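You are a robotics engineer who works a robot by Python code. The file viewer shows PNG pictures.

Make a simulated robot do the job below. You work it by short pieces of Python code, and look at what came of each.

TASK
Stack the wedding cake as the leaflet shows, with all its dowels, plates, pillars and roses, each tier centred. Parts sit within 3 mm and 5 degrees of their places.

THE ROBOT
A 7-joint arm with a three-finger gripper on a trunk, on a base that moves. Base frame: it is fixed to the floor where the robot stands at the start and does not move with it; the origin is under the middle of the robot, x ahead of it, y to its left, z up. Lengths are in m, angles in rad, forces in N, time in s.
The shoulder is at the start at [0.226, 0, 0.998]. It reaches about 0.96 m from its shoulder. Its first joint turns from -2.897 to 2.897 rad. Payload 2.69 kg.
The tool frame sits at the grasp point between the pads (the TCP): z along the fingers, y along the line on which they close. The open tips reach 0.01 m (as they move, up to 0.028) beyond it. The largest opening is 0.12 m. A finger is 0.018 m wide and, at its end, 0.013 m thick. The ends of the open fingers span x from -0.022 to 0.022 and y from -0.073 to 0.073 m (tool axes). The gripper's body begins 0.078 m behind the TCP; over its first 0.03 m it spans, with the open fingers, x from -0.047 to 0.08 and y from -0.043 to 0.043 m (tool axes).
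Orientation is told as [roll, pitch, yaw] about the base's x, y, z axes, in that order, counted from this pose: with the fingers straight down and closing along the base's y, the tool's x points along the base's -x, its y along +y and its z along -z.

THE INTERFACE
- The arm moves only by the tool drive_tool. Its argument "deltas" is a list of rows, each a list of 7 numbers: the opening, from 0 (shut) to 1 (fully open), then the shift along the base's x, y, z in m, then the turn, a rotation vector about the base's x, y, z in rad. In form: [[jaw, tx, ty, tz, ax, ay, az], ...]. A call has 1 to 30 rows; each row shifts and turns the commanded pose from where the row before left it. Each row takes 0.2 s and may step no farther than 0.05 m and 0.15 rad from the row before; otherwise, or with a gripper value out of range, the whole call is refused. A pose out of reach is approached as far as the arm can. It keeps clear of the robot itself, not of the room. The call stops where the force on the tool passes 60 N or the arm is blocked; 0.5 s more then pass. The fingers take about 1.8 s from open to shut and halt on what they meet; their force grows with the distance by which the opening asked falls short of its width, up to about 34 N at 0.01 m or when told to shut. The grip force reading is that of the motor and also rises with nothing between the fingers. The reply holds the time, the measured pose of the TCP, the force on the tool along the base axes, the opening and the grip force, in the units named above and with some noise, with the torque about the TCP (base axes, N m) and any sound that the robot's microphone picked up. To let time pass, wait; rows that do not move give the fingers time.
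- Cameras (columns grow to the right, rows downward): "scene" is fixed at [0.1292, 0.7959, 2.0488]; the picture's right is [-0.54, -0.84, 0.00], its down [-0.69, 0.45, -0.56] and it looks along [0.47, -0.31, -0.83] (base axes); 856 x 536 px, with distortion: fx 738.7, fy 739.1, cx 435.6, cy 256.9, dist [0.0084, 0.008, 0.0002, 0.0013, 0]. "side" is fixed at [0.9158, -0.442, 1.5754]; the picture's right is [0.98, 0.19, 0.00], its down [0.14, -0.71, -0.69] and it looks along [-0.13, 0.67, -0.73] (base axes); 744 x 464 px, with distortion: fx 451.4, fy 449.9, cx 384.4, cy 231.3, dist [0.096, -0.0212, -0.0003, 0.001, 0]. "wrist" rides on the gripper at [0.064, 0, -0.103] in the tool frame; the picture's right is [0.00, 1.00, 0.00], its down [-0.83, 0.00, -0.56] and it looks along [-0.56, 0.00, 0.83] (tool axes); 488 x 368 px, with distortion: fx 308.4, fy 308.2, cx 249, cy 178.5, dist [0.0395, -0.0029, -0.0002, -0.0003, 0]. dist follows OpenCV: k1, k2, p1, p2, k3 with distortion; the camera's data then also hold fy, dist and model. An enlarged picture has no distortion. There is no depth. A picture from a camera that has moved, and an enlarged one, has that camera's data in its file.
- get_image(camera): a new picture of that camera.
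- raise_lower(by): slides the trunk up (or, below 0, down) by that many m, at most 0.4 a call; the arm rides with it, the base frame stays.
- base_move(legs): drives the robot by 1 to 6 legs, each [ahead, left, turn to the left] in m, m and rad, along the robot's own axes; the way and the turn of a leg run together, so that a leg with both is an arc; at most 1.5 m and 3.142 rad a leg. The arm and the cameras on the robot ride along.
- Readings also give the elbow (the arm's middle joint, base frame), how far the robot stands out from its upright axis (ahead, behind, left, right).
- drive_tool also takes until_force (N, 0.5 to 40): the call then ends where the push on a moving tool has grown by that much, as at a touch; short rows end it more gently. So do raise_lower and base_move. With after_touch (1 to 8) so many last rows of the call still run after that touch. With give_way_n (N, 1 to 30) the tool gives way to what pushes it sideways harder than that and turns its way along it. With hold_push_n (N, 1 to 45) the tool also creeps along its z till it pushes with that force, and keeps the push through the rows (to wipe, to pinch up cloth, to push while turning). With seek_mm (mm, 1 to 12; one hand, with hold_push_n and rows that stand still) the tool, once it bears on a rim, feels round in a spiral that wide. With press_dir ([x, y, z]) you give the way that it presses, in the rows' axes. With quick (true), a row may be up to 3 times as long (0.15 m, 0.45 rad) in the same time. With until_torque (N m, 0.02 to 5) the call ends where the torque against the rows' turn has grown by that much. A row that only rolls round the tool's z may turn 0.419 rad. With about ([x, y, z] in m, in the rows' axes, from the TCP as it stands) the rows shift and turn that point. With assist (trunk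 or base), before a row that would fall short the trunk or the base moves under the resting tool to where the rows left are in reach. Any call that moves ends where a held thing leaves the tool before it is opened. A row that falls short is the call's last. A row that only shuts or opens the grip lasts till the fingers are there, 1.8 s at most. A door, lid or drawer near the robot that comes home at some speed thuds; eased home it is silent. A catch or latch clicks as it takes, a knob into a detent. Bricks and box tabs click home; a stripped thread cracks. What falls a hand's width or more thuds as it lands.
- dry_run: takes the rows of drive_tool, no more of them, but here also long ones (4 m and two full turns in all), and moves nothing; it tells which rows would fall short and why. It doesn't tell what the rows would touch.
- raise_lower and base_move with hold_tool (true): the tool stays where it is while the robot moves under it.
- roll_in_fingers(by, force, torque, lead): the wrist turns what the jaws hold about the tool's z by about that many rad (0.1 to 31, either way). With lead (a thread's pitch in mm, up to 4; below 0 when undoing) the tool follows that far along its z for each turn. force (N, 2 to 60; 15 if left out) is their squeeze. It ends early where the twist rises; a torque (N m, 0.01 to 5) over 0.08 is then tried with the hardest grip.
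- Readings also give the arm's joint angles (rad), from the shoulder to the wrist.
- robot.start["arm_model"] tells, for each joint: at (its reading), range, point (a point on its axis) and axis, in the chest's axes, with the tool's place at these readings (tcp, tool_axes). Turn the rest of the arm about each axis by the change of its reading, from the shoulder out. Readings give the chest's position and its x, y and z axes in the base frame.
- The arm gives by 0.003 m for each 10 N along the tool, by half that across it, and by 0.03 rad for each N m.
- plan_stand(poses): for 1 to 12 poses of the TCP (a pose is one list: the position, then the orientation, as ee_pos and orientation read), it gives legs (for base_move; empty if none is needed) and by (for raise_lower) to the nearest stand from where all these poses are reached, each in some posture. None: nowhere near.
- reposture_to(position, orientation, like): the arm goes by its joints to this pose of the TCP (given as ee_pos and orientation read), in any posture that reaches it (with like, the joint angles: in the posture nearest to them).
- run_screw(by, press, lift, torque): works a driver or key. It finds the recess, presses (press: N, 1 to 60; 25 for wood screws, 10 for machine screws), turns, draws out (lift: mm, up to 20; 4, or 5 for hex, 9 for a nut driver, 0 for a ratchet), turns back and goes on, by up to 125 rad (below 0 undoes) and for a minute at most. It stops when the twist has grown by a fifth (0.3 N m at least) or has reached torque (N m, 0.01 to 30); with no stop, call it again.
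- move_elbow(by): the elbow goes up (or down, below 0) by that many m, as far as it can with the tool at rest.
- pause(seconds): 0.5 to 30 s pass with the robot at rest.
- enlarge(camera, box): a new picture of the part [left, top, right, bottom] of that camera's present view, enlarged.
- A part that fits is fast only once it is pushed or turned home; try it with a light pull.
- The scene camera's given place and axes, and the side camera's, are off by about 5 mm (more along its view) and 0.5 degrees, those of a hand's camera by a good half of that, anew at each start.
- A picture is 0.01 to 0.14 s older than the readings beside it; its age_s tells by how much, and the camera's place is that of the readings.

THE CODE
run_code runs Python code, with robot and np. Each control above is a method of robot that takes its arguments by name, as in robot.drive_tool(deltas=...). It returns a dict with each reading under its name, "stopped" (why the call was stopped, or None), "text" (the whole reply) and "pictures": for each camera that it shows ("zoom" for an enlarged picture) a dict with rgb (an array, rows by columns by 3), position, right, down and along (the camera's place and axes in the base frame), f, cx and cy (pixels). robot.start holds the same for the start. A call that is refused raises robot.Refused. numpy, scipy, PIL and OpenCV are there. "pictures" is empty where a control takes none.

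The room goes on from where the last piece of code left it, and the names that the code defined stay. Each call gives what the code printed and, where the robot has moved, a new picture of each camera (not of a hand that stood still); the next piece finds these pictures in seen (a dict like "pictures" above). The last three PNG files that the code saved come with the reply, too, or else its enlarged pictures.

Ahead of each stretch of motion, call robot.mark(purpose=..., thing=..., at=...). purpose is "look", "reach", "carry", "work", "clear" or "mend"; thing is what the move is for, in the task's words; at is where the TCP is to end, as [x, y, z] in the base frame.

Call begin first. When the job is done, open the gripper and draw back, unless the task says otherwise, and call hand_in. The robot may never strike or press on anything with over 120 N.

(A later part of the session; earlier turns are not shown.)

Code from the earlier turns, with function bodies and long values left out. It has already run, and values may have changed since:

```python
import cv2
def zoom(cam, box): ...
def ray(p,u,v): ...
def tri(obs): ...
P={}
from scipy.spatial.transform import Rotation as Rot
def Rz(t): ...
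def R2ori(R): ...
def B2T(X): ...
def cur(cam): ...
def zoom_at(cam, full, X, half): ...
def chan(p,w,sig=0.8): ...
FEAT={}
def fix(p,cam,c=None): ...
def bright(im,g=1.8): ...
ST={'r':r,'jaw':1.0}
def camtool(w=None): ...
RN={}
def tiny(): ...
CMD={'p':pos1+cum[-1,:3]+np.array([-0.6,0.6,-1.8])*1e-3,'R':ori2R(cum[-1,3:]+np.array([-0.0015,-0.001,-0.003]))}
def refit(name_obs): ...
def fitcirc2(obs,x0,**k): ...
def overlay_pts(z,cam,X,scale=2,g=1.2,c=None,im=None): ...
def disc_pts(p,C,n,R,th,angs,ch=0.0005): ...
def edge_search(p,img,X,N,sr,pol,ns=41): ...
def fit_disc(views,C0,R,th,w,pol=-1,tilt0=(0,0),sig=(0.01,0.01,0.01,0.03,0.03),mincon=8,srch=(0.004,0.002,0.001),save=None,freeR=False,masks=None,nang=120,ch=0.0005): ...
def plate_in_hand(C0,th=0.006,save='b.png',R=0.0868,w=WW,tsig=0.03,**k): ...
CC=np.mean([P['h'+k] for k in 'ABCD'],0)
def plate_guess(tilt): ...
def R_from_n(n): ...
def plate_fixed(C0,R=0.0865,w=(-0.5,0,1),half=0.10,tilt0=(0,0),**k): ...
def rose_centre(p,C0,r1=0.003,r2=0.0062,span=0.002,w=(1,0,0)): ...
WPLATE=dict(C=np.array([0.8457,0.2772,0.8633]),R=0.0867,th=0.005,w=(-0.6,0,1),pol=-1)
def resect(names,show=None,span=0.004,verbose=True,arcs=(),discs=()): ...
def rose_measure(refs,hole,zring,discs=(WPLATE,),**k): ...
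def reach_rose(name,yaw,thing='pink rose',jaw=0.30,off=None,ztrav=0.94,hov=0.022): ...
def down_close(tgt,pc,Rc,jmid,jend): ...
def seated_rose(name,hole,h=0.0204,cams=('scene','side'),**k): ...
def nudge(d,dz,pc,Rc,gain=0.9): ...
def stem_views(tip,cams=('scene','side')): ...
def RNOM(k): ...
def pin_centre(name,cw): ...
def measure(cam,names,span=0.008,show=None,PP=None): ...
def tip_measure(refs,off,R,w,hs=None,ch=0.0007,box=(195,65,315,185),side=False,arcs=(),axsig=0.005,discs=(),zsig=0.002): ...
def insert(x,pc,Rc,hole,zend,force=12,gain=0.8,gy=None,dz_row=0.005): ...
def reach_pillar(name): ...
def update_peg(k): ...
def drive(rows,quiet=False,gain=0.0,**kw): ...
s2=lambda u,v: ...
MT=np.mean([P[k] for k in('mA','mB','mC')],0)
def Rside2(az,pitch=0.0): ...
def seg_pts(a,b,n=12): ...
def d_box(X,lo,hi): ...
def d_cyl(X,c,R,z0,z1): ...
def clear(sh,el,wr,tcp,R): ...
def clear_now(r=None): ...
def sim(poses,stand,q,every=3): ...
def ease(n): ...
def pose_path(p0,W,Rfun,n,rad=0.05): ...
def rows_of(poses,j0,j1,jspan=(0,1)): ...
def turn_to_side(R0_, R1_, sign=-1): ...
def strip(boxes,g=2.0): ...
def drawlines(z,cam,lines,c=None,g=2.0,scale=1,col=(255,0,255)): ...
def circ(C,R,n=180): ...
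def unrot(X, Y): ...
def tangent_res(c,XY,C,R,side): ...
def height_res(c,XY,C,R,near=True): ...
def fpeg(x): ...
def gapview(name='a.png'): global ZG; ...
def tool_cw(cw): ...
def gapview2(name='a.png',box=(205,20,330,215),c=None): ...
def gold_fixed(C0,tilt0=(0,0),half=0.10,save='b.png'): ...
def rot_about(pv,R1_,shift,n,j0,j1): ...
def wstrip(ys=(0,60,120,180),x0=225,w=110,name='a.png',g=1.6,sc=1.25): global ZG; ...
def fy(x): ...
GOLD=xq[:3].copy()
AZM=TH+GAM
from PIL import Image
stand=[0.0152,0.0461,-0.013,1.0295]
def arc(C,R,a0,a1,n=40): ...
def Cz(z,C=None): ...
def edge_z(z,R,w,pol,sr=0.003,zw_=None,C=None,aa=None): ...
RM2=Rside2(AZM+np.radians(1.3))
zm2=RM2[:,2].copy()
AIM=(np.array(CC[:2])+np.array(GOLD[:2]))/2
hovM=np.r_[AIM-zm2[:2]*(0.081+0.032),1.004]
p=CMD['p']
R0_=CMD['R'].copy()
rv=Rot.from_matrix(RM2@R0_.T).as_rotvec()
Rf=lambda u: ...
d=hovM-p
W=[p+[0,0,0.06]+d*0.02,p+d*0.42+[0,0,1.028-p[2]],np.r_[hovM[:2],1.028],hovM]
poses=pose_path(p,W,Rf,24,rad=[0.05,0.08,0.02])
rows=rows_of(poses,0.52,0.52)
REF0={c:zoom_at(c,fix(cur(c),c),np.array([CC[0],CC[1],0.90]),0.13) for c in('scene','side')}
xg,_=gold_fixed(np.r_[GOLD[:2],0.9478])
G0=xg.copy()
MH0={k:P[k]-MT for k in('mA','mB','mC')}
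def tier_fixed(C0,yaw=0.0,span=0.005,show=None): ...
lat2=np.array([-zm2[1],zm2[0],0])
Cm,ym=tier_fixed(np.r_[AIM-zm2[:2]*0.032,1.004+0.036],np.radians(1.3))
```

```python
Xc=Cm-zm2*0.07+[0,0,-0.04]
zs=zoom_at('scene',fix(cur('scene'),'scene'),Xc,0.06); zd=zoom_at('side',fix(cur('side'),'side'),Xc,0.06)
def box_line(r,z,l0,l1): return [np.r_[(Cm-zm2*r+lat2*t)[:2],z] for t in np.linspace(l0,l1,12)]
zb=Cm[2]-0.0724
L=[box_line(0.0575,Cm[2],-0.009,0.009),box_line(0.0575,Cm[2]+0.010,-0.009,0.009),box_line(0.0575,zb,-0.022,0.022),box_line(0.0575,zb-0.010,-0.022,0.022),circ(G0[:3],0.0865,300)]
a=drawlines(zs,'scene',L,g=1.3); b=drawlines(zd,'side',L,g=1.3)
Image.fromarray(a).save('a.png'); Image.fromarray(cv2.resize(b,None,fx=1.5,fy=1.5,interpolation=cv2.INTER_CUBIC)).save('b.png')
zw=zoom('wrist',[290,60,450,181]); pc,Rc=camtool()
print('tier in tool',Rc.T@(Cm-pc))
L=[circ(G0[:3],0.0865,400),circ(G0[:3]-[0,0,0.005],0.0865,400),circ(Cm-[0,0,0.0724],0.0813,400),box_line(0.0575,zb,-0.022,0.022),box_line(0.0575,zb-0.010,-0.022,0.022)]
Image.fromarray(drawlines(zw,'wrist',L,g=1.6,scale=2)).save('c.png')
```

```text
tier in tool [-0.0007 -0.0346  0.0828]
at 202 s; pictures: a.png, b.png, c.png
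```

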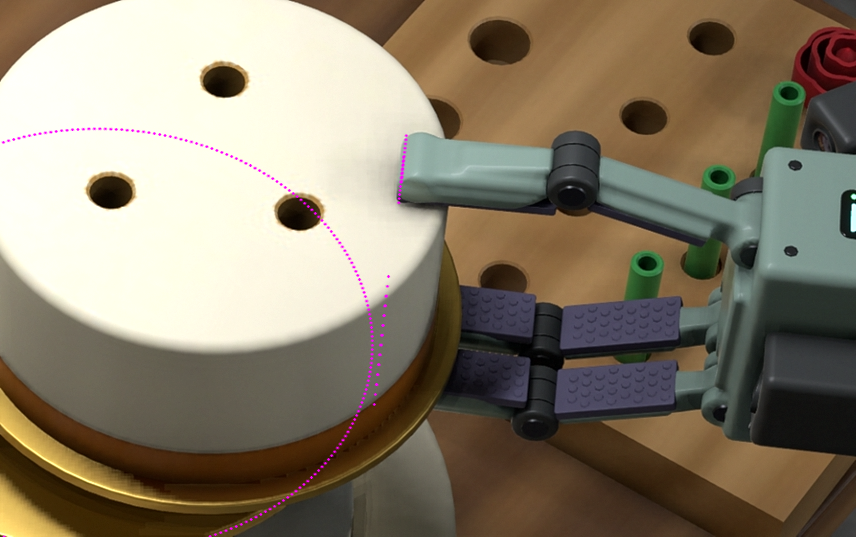

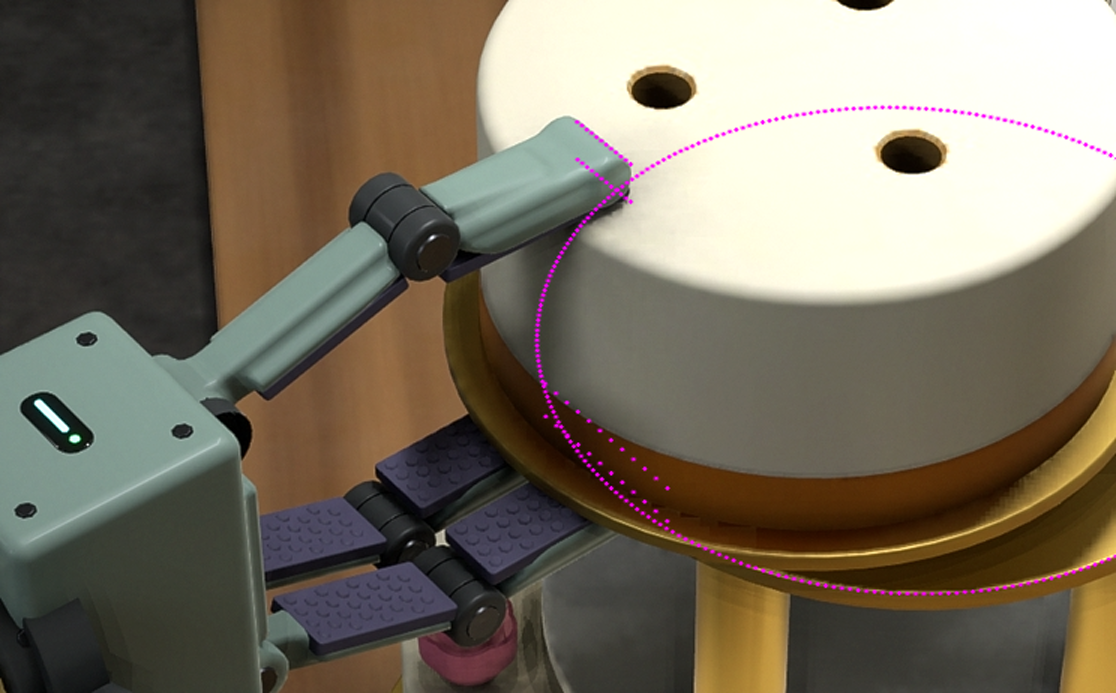

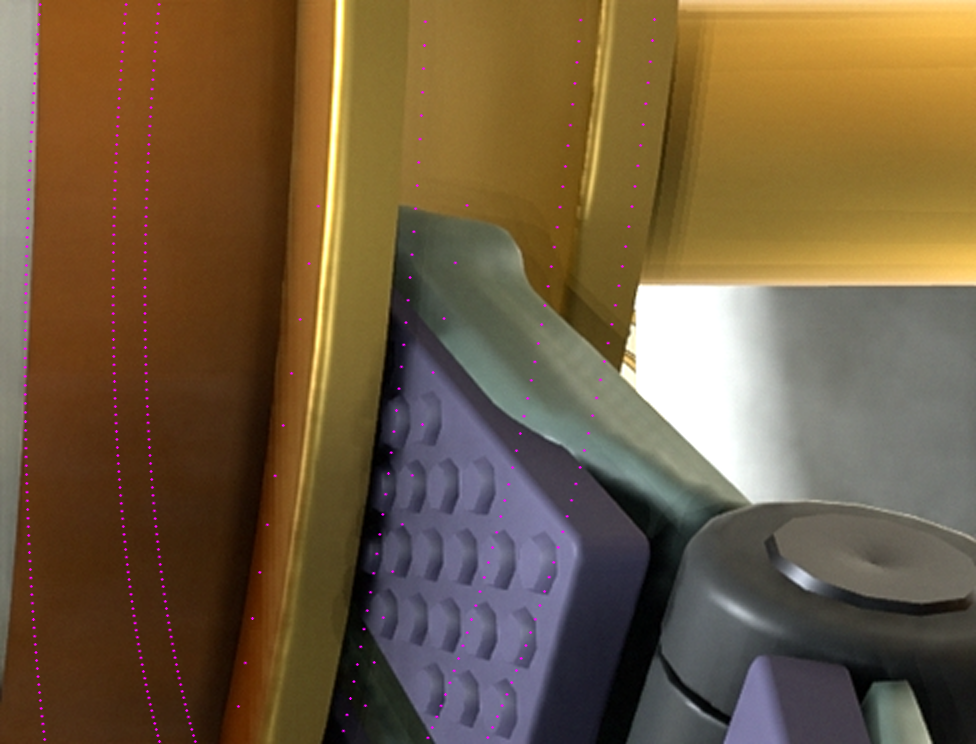

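```python
print({k:np.round(v,4).tolist() for k,v in P.items()}); print(WPLATE, GOLD, G0)
zw=zoom('wrist',[260,0,488,172]); zw2=zoom('wrist',[240,130,440,281])
Image.fromarray(cv2.resize(bright(zw['rgb'],1.4),None,fx=2,fy=2,interpolation=cv2.INTER_CUBIC)).save('a.png')
Image.fromarray(drawlines(zw2,'wrist',L[:3],g=1.6,scale=2)).save('b.png')
print(Rc)
```

```text
{'gold1': [0.949, 0.0873, 0.8435], 'gold2': [0.9664, 0.0405, 0.8435], 'gold3': [0.9839, -0.0061, 0.8435], 'gold4': [1.0014, -0.0528, 0.8435], 'blue1': [0.8885, 0.0643, 0.8498], 'blue2': [0.906, 0.0177, 0.8498], 'blue3': [0.9233, -0.0289, 0.8499], 'blue4': [0.9407, -0.0756, 0.8499], 'green1': [0.8372, 0.0451, 0.8378], 'green2': [0.8547, -0.0016, 0.8378], 'green3': [0.8721, -0.0483, 0.8378], 'pink1': [0.7857, 0.0261, 0.788], 'pink2': [0.8031, -0.0207, 0.788], 'pink3': [0.8206, -0.0674, 0.788], 'pink4': [0.838, -0.1142, 0.788], 'red': [0.8889, -0.0948, 0.788], 'hA': [0.9029, 0.2483, 0.8526], 'hB': [0.8174, 0.22, 0.8526], 'hC': [0.789, 0.3057, 0.8527], 'hD': [0.8746, 0.334, 0.8526], 'rA': [0.8788, 0.1775, 0.8526], 'rB': [0.7467, 0.2442, 0.8527], 'rC': [0.8131, 0.3764, 0.8527], 'rD': [0.9453, 0.3097, 0.8526], 'pegA': [0.765, 0.4957, 0.7937], 'pegB': [0.6788, 0.4693, 0.7939], 'pegC': [0.6524, 0.5559, 0.794], 'pegD': [0.7388, 0.5819, 0.7939], 'mA': [0.8502, 0.2322, 1.038], 'mB': [0.7944, 0.2439, 1.0384], 'mC': [0.8324, 0.2864, 1.0383], 'top': [1.0663, 0.4196, 0.8503], 'trayc1': [0.7457, 0.0485, 0.7894], 'trayc2': [0.8225, -0.1569, 0.7884], 'trayc3': [0.9695, 0.1319, 0.7874], 'trayc4': [1.045, -0.0743, 0.7883], 'tablec1': [1.2906, -0.0399, 0.759], 'dD': [0.8747, 0.3341, 0.8581], 'dC': [0.7894, 0.3063, 0.858], 'dA': [0.9027, 0.248, 0.8582], 'tb1': [0.8883, 0.0645, 0.788], 'tb2': [0.9058, 0.0176, 0.7878], 'tb3': [0.9232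, -0.0291, 0.7878], 'tb4': [0.9406, -0.0758, 0.7879], 'pA': [0.9035, 0.2478, 0.8773], 'pB': [0.818, 0.2198, 0.8773], 'pC': [0.7899, 0.306, 0.8773], 'pD': [0.8744, 0.334, 0.8773], 'tp1': [0.7857, 0.0261, 0.7879], 'tp2': [0.8031, -0.0207, 0.788], 'tp3': [0.8206, -0.0674, 0.788], 'RA': [0.8787, 0.1779, 0.8717], 'RB': [0.7464, 0.2441, 0.8719], 'RC': [0.8135, 0.3768, 0.872], 'RD': [0.9449, 0.3093, 0.8718], 'topA': [0.9047, 0.2479, 0.943], 'topB': [0.8187, 0.2204, 0.9431], 'topC': [0.7906, 0.3061, 0.9431], 'topD': [0.8768, 0.3336, 0.9431]}
{'C': array([0.8467, 0.2769, 0.8633]), 'R': 0.0867, 'th': 0.005, 'w': (-0.6, 0, 1), 'pol': -1} [0.8471 0.2771 0.9477] [ 0.847   0.277   0.9476 -0.0021 -0.0033  0.0861]
[[ 0.7522 -0.001   0.6589]
 [-0.6589  0.0041  0.7522]
 [-0.0035 -1.      0.0025]]
at 202 s; pictures: a.png, b.png
```

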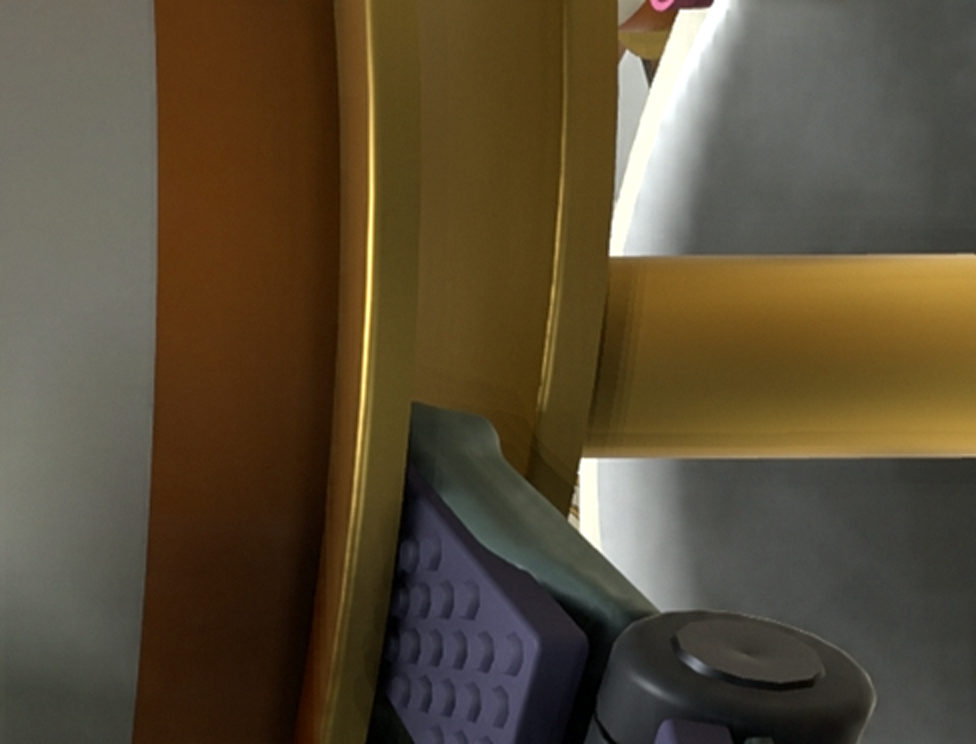

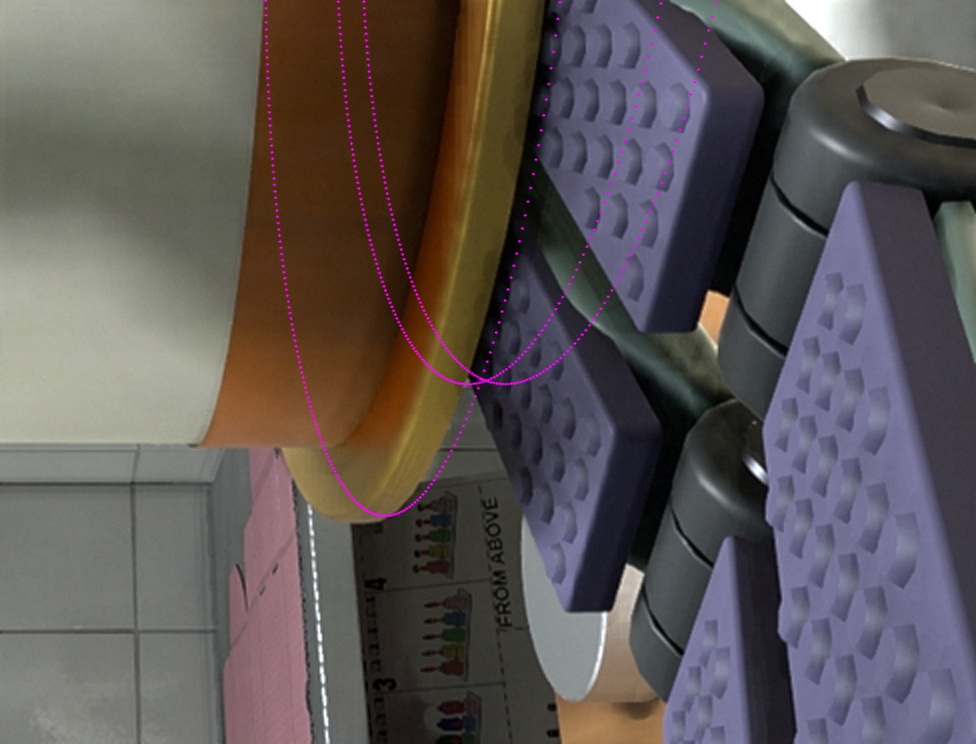

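```python
pw=fix(zw,'wrist'); img=chan(zw,(1,0.3,-1.3),0.7)
o=np.array(pw['position'])
res=[]
for u in (330,380,430,470):
    col=img[:,u]; g=np.gradient(col); a=np.argmax(g[100:160])+100; b=np.argmin(g[200:260])+200
    sub=lambda k:k+0.5*(g[k-1]-g[k+1])/(g[k-1]-2*g[k]+g[k+1])
    az=[np.arctan2(*ray(pw,u,sub(k))[1][[1,0]]) for k in(a,b)]
    d=(np.array([0.8184,0.2202])-o[:2]); dist=np.linalg.norm(d)
    print(u,'bearing err mm',round((np.mean(az)-np.arctan2(d[1],d[0]))*dist*1e3,2),'radius',round(abs(np.sin((az[1]-az[0])/2))*dist*1e3,2),'dist',round(dist,4))
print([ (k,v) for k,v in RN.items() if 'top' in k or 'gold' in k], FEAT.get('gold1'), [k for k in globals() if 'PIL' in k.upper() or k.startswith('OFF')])
pw=fix(zoom('wrist',[0,0,488,368]),'wrist')
tiny()
```

```text
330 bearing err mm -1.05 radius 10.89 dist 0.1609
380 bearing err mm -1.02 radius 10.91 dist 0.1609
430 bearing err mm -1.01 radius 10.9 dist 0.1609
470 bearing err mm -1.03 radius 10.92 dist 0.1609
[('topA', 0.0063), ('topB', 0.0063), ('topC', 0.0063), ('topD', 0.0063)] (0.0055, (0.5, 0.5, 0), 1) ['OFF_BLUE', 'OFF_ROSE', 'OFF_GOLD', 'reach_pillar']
at 202 s; pictures: t.png
```

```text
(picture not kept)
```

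```python
j=0.52; c=-lat2*0.0003-zm2*0.0002; rr=-zm2*0.006
rows=[[j,float(c[0]*.5),float(c[1]*.5),-0.003,*map(float,rr*.5)],[j,float(c[0]*.5),float(c[1]*.5),-0.004,*map(float,rr*.5)],[j,0,0,-0.004,0,0,0],[j,0,0,-0.003,0,0,0],[j,0,0,-0.002,0,0,0],[j,0,0,-0.0012,0,0,0],[j,0,0,-0.001,0,0,0],[j,0,0,-0.0008,0,0,0]]
r=drive(rows,until_force=5); print(camtool()[0],R2ori(camtool()[1]))
Cm,ym=tier_fixed(Cm+[0,0,camtool()[0][2]-1.0035],ym)
tiny()
```

```text
stopped: None | time=204.1 ee_pos=[0.7727, 0.1909, 0.9873] force=[0.2, -0.1, -5.8] torque=[-0.37, 0.3, -0.01] finger_gap=0.0702 finger_force=21.0 joint angles=[1.196, 1.408, -1.616, 2.231, 0.215, -0.182, -0.375]
   err [-0.  -0.9  1.9] [-0.3  5.  -2.8]
[0.7719 0.1903 0.9866] [-1.5673  0.0039  2.4214]
   mA [0.8503 0.2317 1.0204] [0.07 0.07] [np.float64(7.53), np.float64(7.49)]
   mB [0.7945 0.2435 1.0206] [0.08 0.08] [np.float64(7.54), np.float64(7.49)]
   mC [0.8324 0.2859 1.0202] [0.06 0.06] [np.float64(7.55), np.float64(7.54)]
tier [0.8257 0.2537 1.0204] yaw 1.28 along -31.25 left 0.34 slope [-0.0072  0.0002]
at 204 s; pictures: scene, wrist, side, t.png
```

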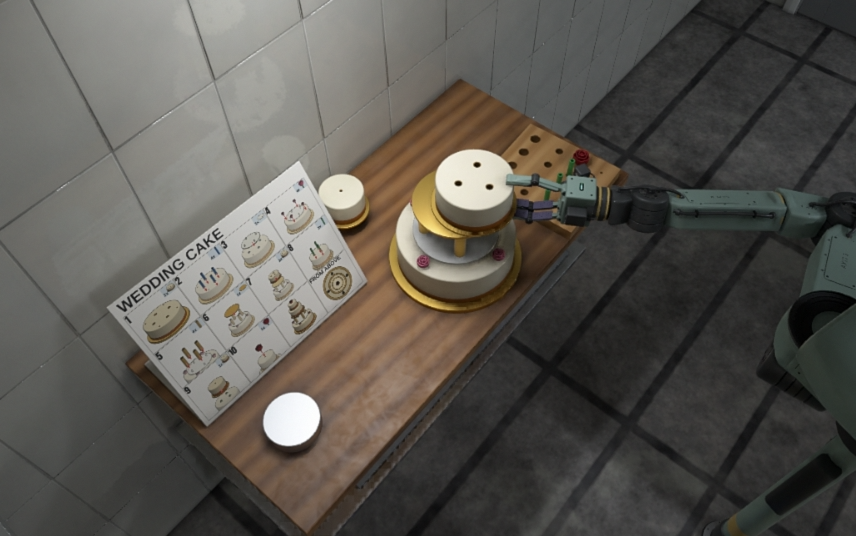

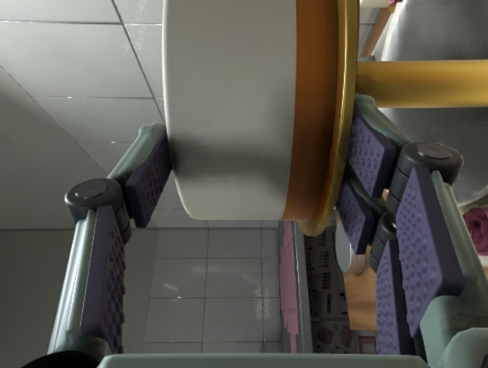

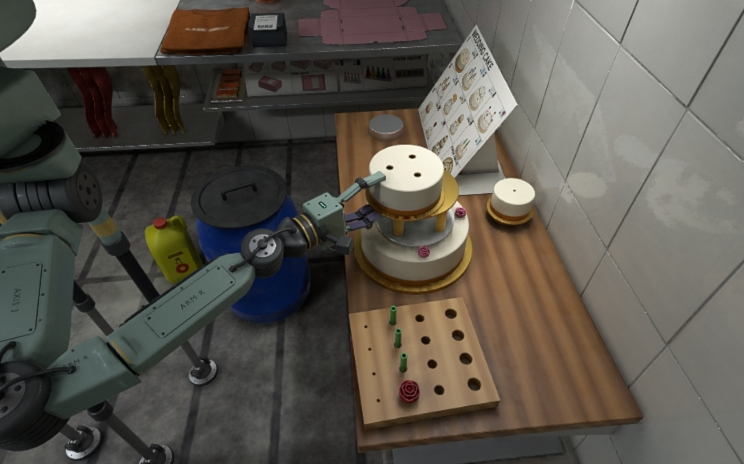

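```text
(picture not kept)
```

```python
r=drive([[0.52,0,0,-0.0007,0,0,0],[0.56,0,0,-0.0005,0,0,0]],quiet=False)
robot.mark(purpose='clear',thing='middle tier',at=list(map(float,CMD['p']-zm2*0.028)))
r=drive([[0.66,0,0,0,0,0,0]]); print(camtool()[0],R2ori(camtool()[1]))
Cm,ym=tier_fixed(Cm,ym)
def stack_diff(REF,save='c.png'):
    tiles=[]
    for c in('scene','side'):
        z=zoom_at(c,fix(cur(c),c),np.array([CC[0],CC[1],0.90]),0.13)
        a=REF[c]['rgb'].astype(float).mean(2); b=z['rgb'].astype(float).mean(2)
        im=np.stack([a,b,b],2); tiles.append(np.pad(np.clip(im*1.3,0,255),((0,540-im.shape[0]),(0,0),(0,0))).astype('uint8'))
    Image.fromarray(np.hstack(tiles)).save(save)
stack_diff(REF0)
```

```text
stopped: None | time=204.8 ee_pos=[0.7706, 0.1907, 0.9841] force=[0.8, 0.1, -5.9] torque=[-0.37, 0.33, 0.01] finger_gap=0.0707 finger_force=12.4 joint angles=[1.196, 1.398, -1.621, 2.229, 0.204, -0.178, -0.382]
   err [-0.9 -0.8  0.3] [-0.2 -1.5 -1.8]
stopped: None | time=206.2 ee_pos=[0.7703, 0.191, 0.9837] force=[0.1, 0.7, 0.3] mean force=[0.02, 0.0, -1.0] torque=[-0.01, 0.0, 0.0] finger_gap=0.0796 finger_force=0.2 joint angles=[1.196, 1.396, -1.621, 2.227, 0.204, -0.178, -0.382]
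   err [-1.2 -0.6 -0.1] [-0.  -1.4 -1.7]
[0.7719 0.1909 0.9837] [-1.5716  0.0081  2.4221]
   mA [0.8501 0.2308 1.0194] [0.08 0.08] [np.float64(7.52), np.float64(7.52)]
   mB [0.7944 0.2426 1.0196] [0.1 0.1] [np.float64(7.54), np.float64(7.52)]
   mC [0.8324 0.285  1.0196] [0.09 0.09] [np.float64(7.53), np.float64(7.57)]
tier [0.8256 0.2528 1.0195] yaw 1.17 along -31.99 left -0.19 slope [-0.0007  0.0026]
at 206 s; pictures: scene, wrist, side, c.png
```

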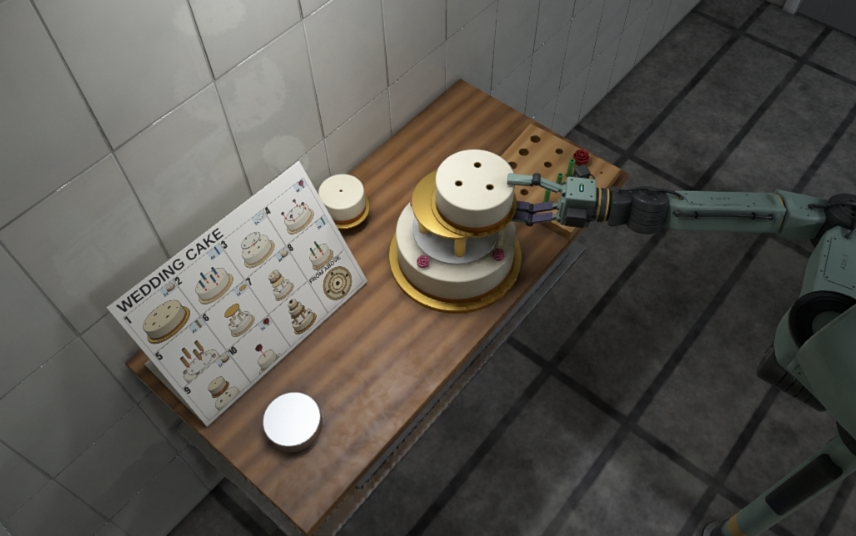

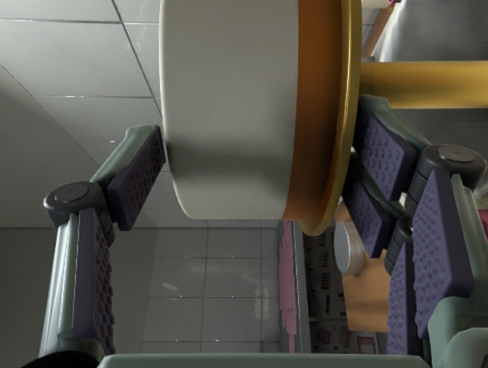

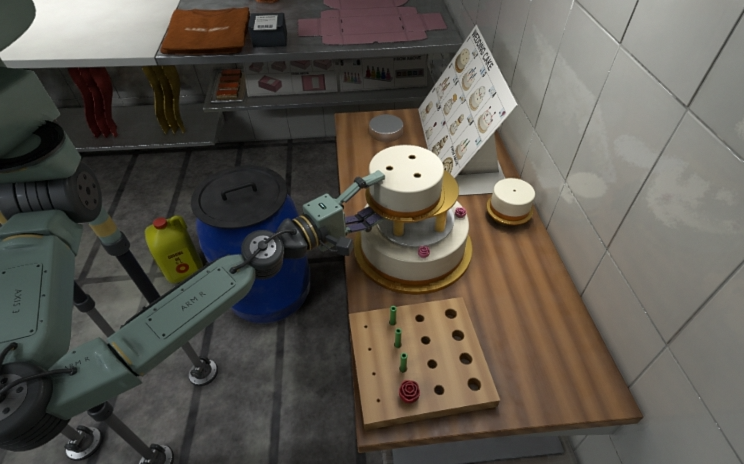

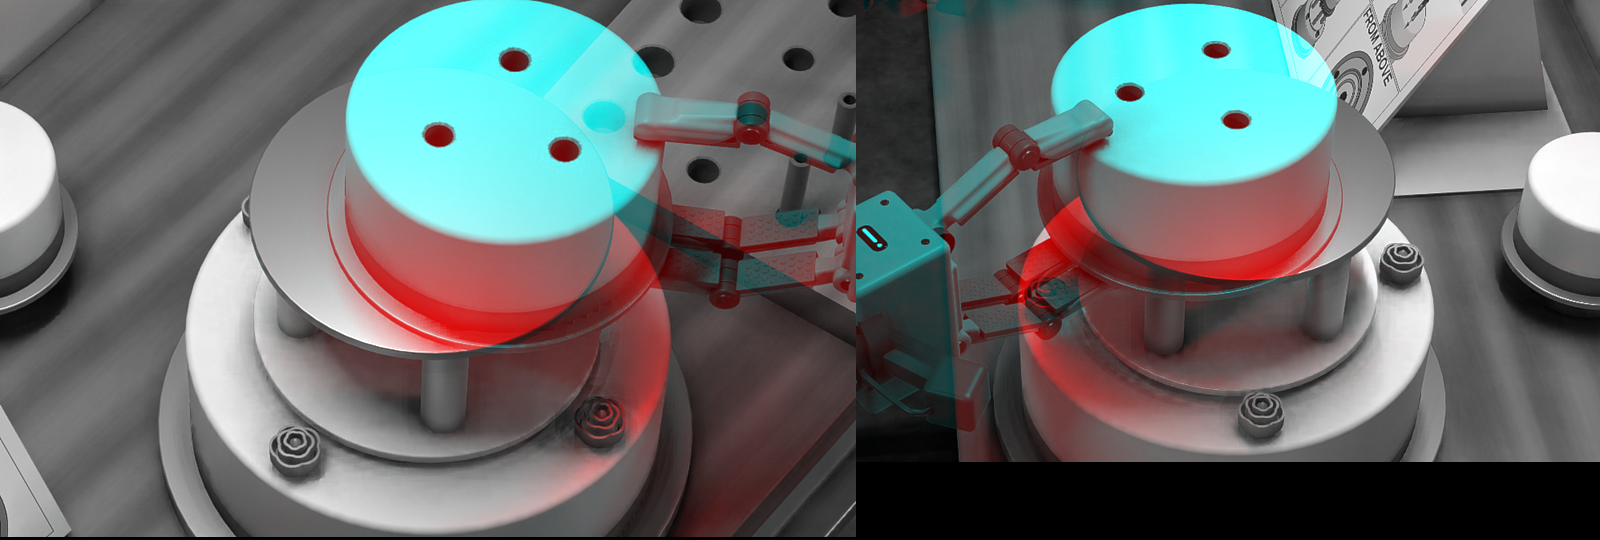

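```python
j=0.66
def rw(a,z,l=0.0): v=zm2*a+lat2*l; return [j,float(v[0]),float(v[1]),float(z),0,0,0]
robot.mark(purpose='reach',thing='middle tier',at=list(map(float,CMD['p']-zm2*0.0145+[0,0,0.026])))
rows=[rw(-0.006,0),rw(-0.012,0),rw(-0.010,0.0005),rw(-0.003,0.005),rw(0,0.011),rw(0.001,0.0075),rw(0.006,0.002),rw(0.007,0)]
r=drive(rows); p_a=camtool()[0]; print(p_a, 'tip r',(Cm-p_a)[:2]@zm2[:2]-0.0238-0.001, 'lat',(Cm-p_a)@lat2)
Cm,ym=tier_fixed(Cm,ym)
tiny()
```

```text
stopped: None | time=208.1 ee_pos=[0.7595, 0.1791, 1.0106] force=[-0.6, 1.2, -1.1] torque=[0.04, -0.04, -0.03] finger_gap=0.0796 finger_force=0.0 joint angles=[1.241, 1.471, -1.581, 2.267, 0.251, -0.168, -0.342]
   err [-1.2  0.   0.6] [-0.6 -1.2 -2.3]
[0.7604 0.1784 1.0103] tip r 0.07410326911355937 lat -0.00023705434438440177
   mA [0.8501 0.2307 1.0195] [0.08 0.08] [np.float64(7.53), np.float64(7.54)]
   mB [0.7944 0.2426 1.0196] [0.09 0.09] [np.float64(7.55), np.float64(7.53)]
   mC [0.8324 0.285  1.0196] [0.06 0.06] [np.float64(7.54), np.float64(7.56)]
tier [0.8256 0.2528 1.0195] yaw 1.14 along -31.98 left -0.19 slope [0.0002 0.0025]
at 208 s; pictures: scene, wrist, side, t.png
```

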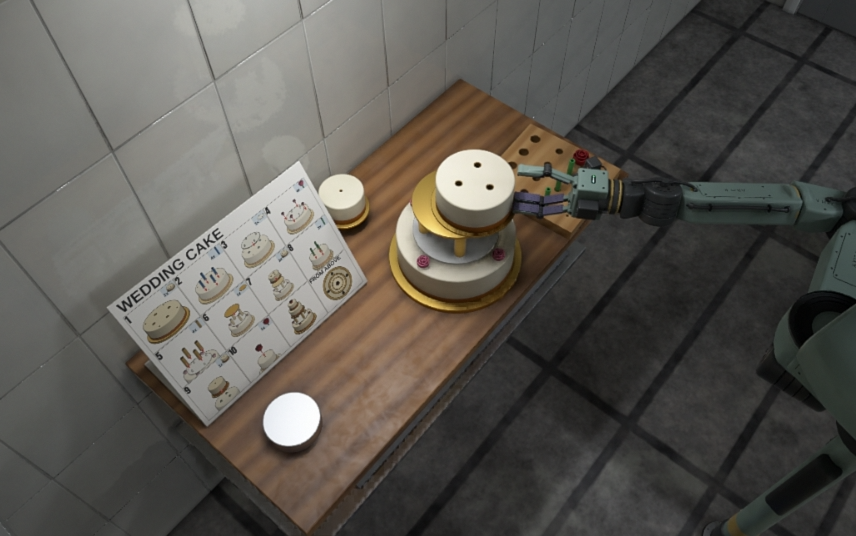

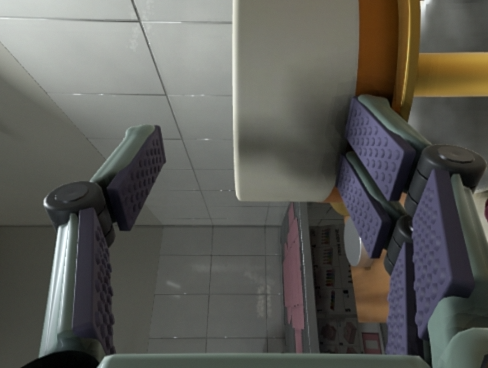

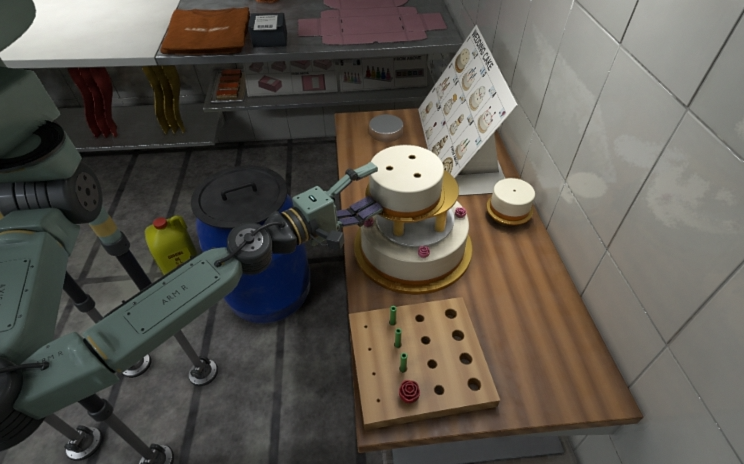

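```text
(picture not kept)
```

```python
robot.mark(purpose='work',thing='middle tier',at=list(map(float,CMD['p']+zm2*0.033)))
r=drive([rw(0.0015,0),rw(0.002,0),rw(0.002,0),rw(0.001,0)],until_force=8); p_a=camtool()[0]; print(p_a)
Cm,ym=tier_fixed(Cm+zm2*0.004,ym)
print('tip r',(Cm-p_a)[:2]@zm2[:2]-0.0248, 'lat',(Cm-p_a)@lat2)
stack_diff(REF0)
```

```text
stopped: None | time=209.3 ee_pos=[0.7621, 0.1816, 1.011] force=[-1.2, -1.0, 1.8] torque=[-0.04, 0.07, -0.07] finger_gap=0.0796 finger_force=0.0 joint angles=[1.225, 1.47, -1.58, 2.26, 0.25, -0.178, -0.342]
   err [-2.7 -1.   0.8] [-3.3 -1.3 -2.2]
[0.7633 0.1837 1.0102]
   mA [0.8518 0.233  1.0198] [0.08 0.08] [np.float64(7.53), np.float64(7.56)]
   mB [0.7961 0.2449 1.02  ] [0.07 0.07] [np.float64(7.54), np.float64(7.54)]
   mC [0.8341 0.2873 1.02  ] [0.07 0.07] [np.float64(7.54), np.float64(7.56)]
tier [0.8273 0.2551 1.0199] yaw 1.14 along -29.19 left 0.03 slope [-0.0005  0.0037]
tip r 0.07101287420860929 lat -0.0013305027213935741
at 209 s; pictures: scene, wrist, side, c.png
```

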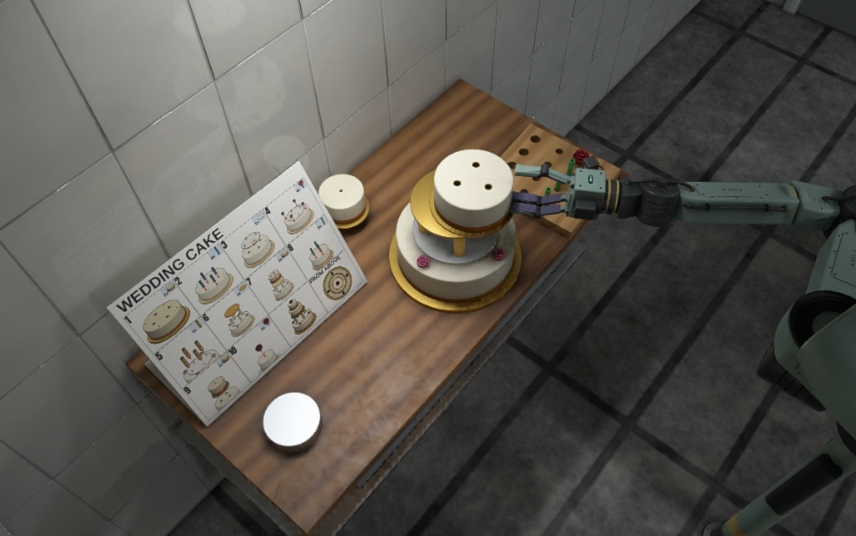

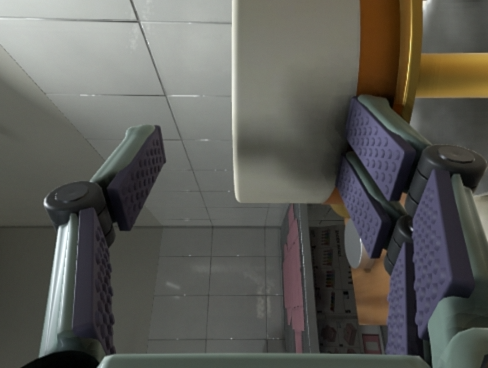

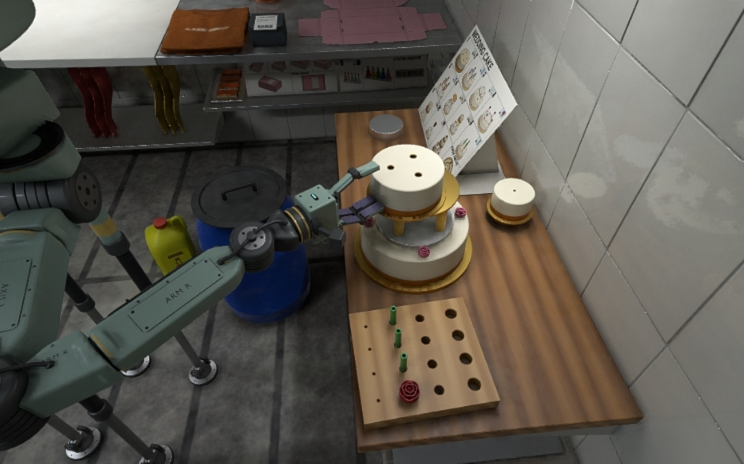

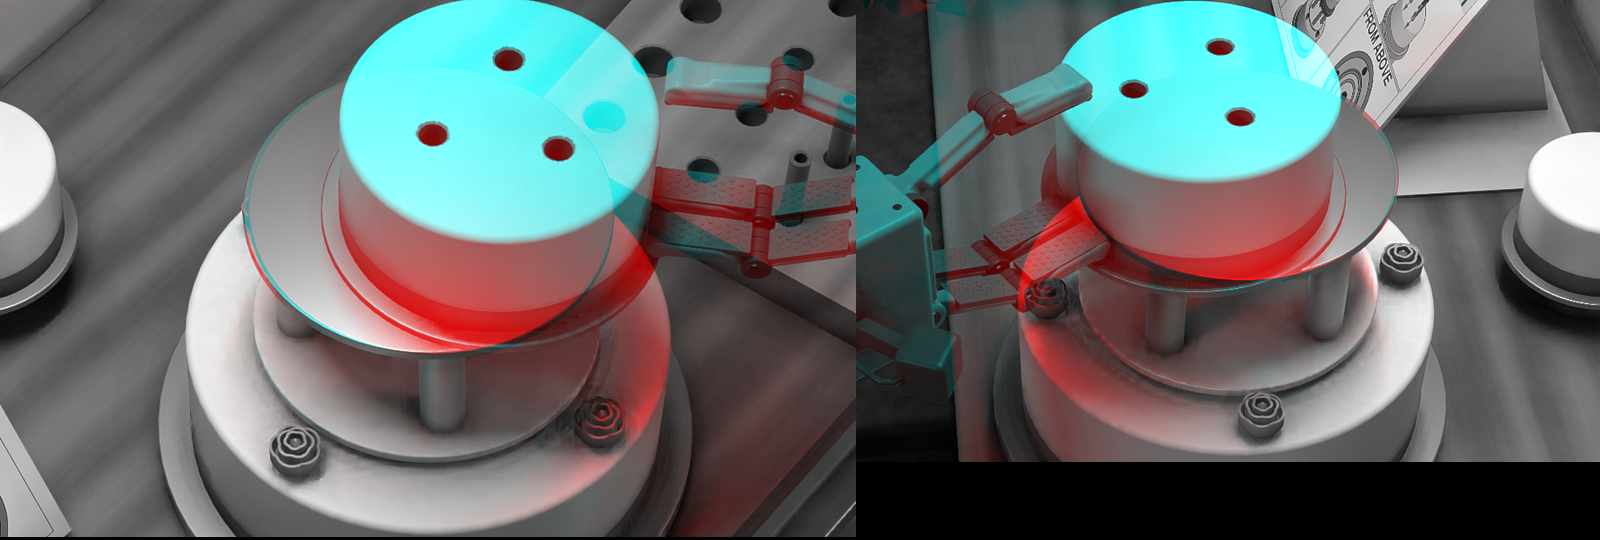

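```python
def occl_mask(p,Ct):
    # points hidden by the middle tier (cylinder) or near the hand
    o=np.array(p['position'])
    def m(X):
        ok=np.ones(len(X),bool)
        for t in np.linspace(0.0,0.16,33):
            Y=X+(o-X)/np.linalg.norm(o-X,axis=1)[:,None]*t; rr=np.linalg.norm(Y[:,:2]-Ct[:2],axis=1)
            ok&=~((rr<0.077)&(Y[:,2]>Ct[2]-0.07)&(Y[:,2]<Ct[2]+0.003)); ok&=~((rr<0.0835)&(Y[:,2]>Ct[2]-0.0735)&(Y[:,2]<Ct[2]-0.066))
        return ok
    return m
def stack_state(Ct,g0,save='b.png'):
    vs=[fix(zoom_at(c,fix(cur(c),c),np.array([CC[0],CC[1],0.92]),0.115),c) for c in('scene','side')]
    xg,e,sd=fit_disc(vs,g0,0.0861,0.0005,(0.3,1,-0.8),sig=(.01,.01,.01,0.003,0.003),ch=0.0002,save=save,srch=(0.003,0.0015,0.001),mincon=4,masks=[occl_mask(p,Ct) for p in vs],nang=180)
    def wm(p):
        o=np.array(p['position'])
        def m(X):
            t=(0.945-X[:,2])/(o[2]-X[:,2]); Y=X+(o-X)*t[:,None]
            return (np.linalg.norm(Y[:,:2]-xg[:2],axis=1)>0.091)&occl_mask(p,Ct)(X)
        return m
    xw,e2,sd=fit_disc(vs,WPLATE['C'],WPLATE['R'],0.005,WPLATE['w'],sig=(.01,.01,.0003,0.002,0.002),ch=0.0002,save='a.png',srch=(0.002,0.001),mincon=4,masks=[wm(p) for p in vs],nang=180)
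    f=lambda d:np.round([d@zm2*1e3,d@lat2*1e3,d[2]*1e3],2)
    print('gold shift',f(xg[:3]-G0[:3]),round(e,2),'white shift',f(xw[:3]-WPLATE['C']),round(e2,2),'tier-gold',f(Ct-xg[:3]))
    return xg[:3],xw[:3]
xg,xw=stack_state(Cm,G0[:3]+zm2*0.002)
```

```text
gold shift [2.67 0.42 0.55] 0.08 white shift [ 0.34  0.32 -0.03] 0.1 tier-gold [-32.2    0.    71.74]
at 209 s; pictures: b.png, a.png
```

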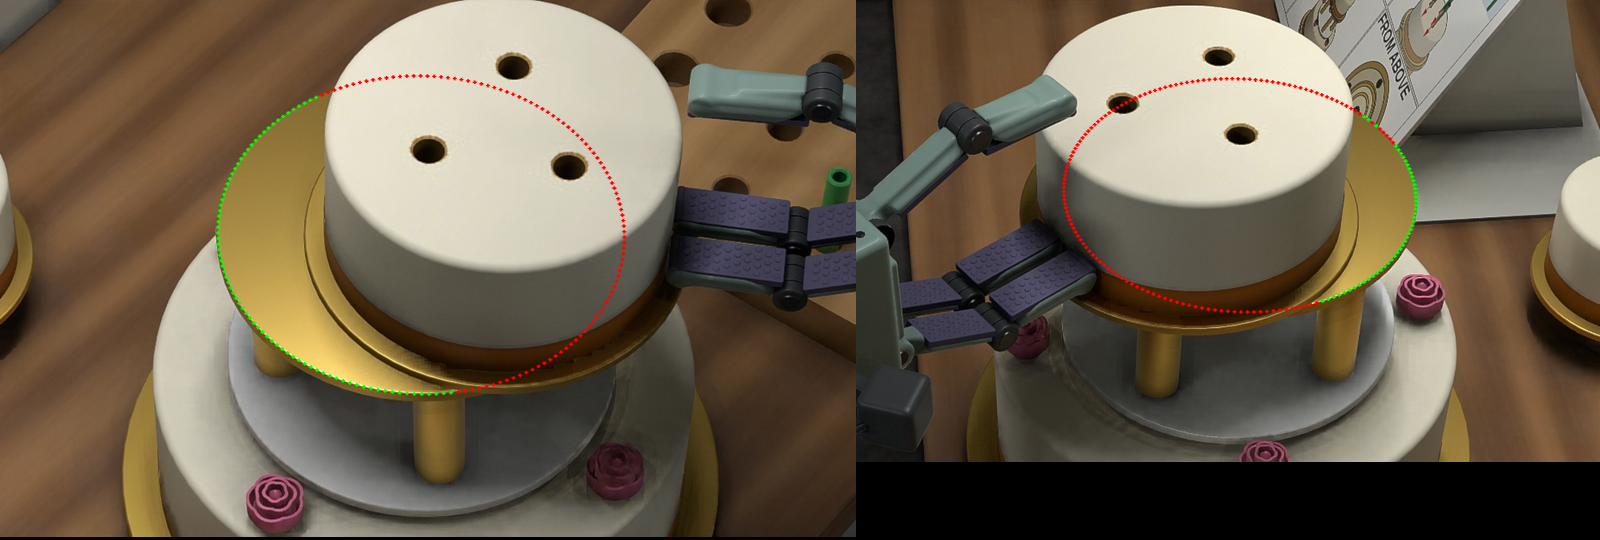

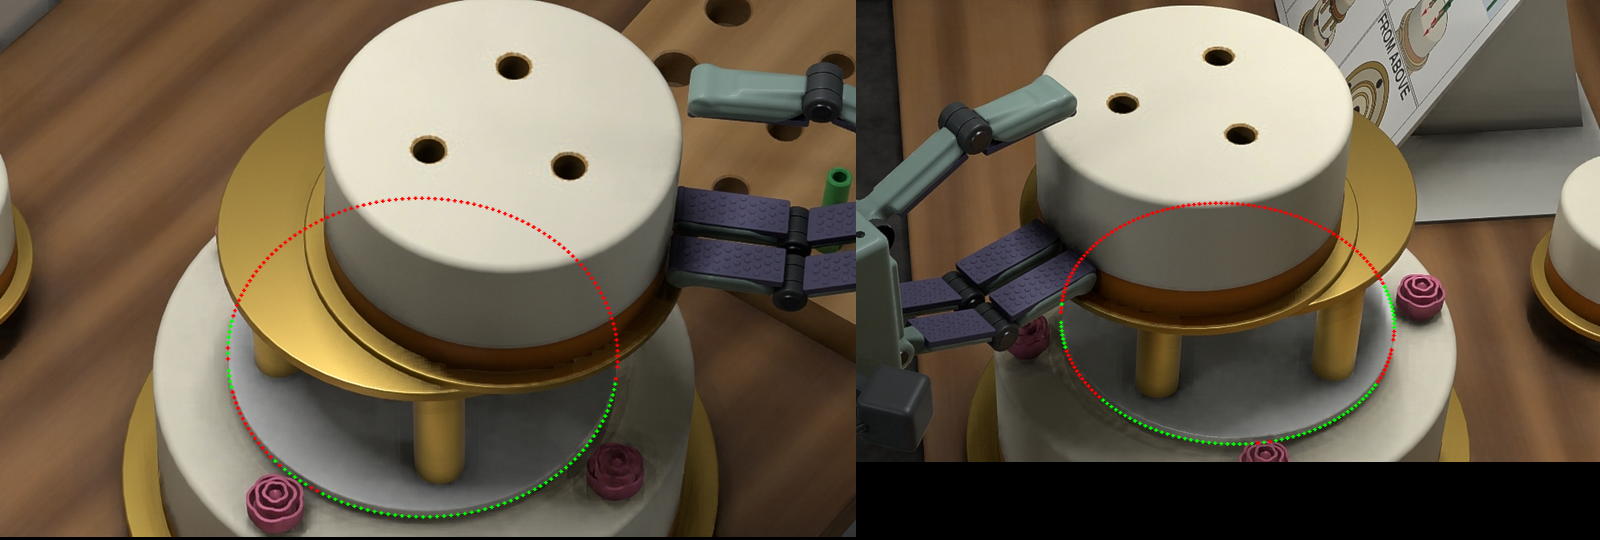

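```python
print({k:RN[k] for k in RN if 'peg' in k or k in('pA','gold1')}, FEAT.get('pegA'), FEAT.get('pA'))
XW0=xw.copy()
def push(a,up,l=0.0,n=3):
    global Cm,ym,xg,xw
    r=drive([rw(a/n,up/n,l/n)]*n,until_force=7,quiet=True); p_a=camtool()[0]
    F=np.array(r['force']); print(r['stopped'],'F along',round(F@zm2,1),'up',F[2],'T',r['torque'],'tool',p_a)
    Cm,ym=tier_fixed(Cm+zm2*a,ym)
    print('tip r',round((Cm-p_a)[:2]@zm2[:2]-0.0248,4), 'lat',round((Cm-p_a)@lat2,4))
    xg,xw=stack_state(Cm,xg+zm2*min(a,0.003)*0.5)
push(0.003,0.0022,-0.0004)
```

```text
{} None None
None F along -1.0 up -0.6 T [-0.05, 0.06, -0.01] tool [0.7661 0.1854 1.0126]
   mA [0.8541 0.236  1.0199] [0.1 0.1] [np.float64(7.54), np.float64(7.53)]
   mB [0.7983 0.2479 1.0199] [0.08 0.08] [np.float64(7.55), np.float64(7.51)]
   mC [0.8363 0.2903 1.0199] [0.06 0.06] [np.float64(7.56), np.float64(7.55)]
tier [0.8296 0.2581 1.0199] yaw 1.17 along -25.43 left 0.33 slope [-0.001   0.0001]
tip r 0.0717 lat -0.0001
gold shift [2.74 0.38 0.51] 0.07 white shift [ 0.44  0.29 -0.05] 0.11 tier-gold [-28.51   0.34  71.76]
at 210 s; pictures: scene, wrist, side, b.png, a.png
```

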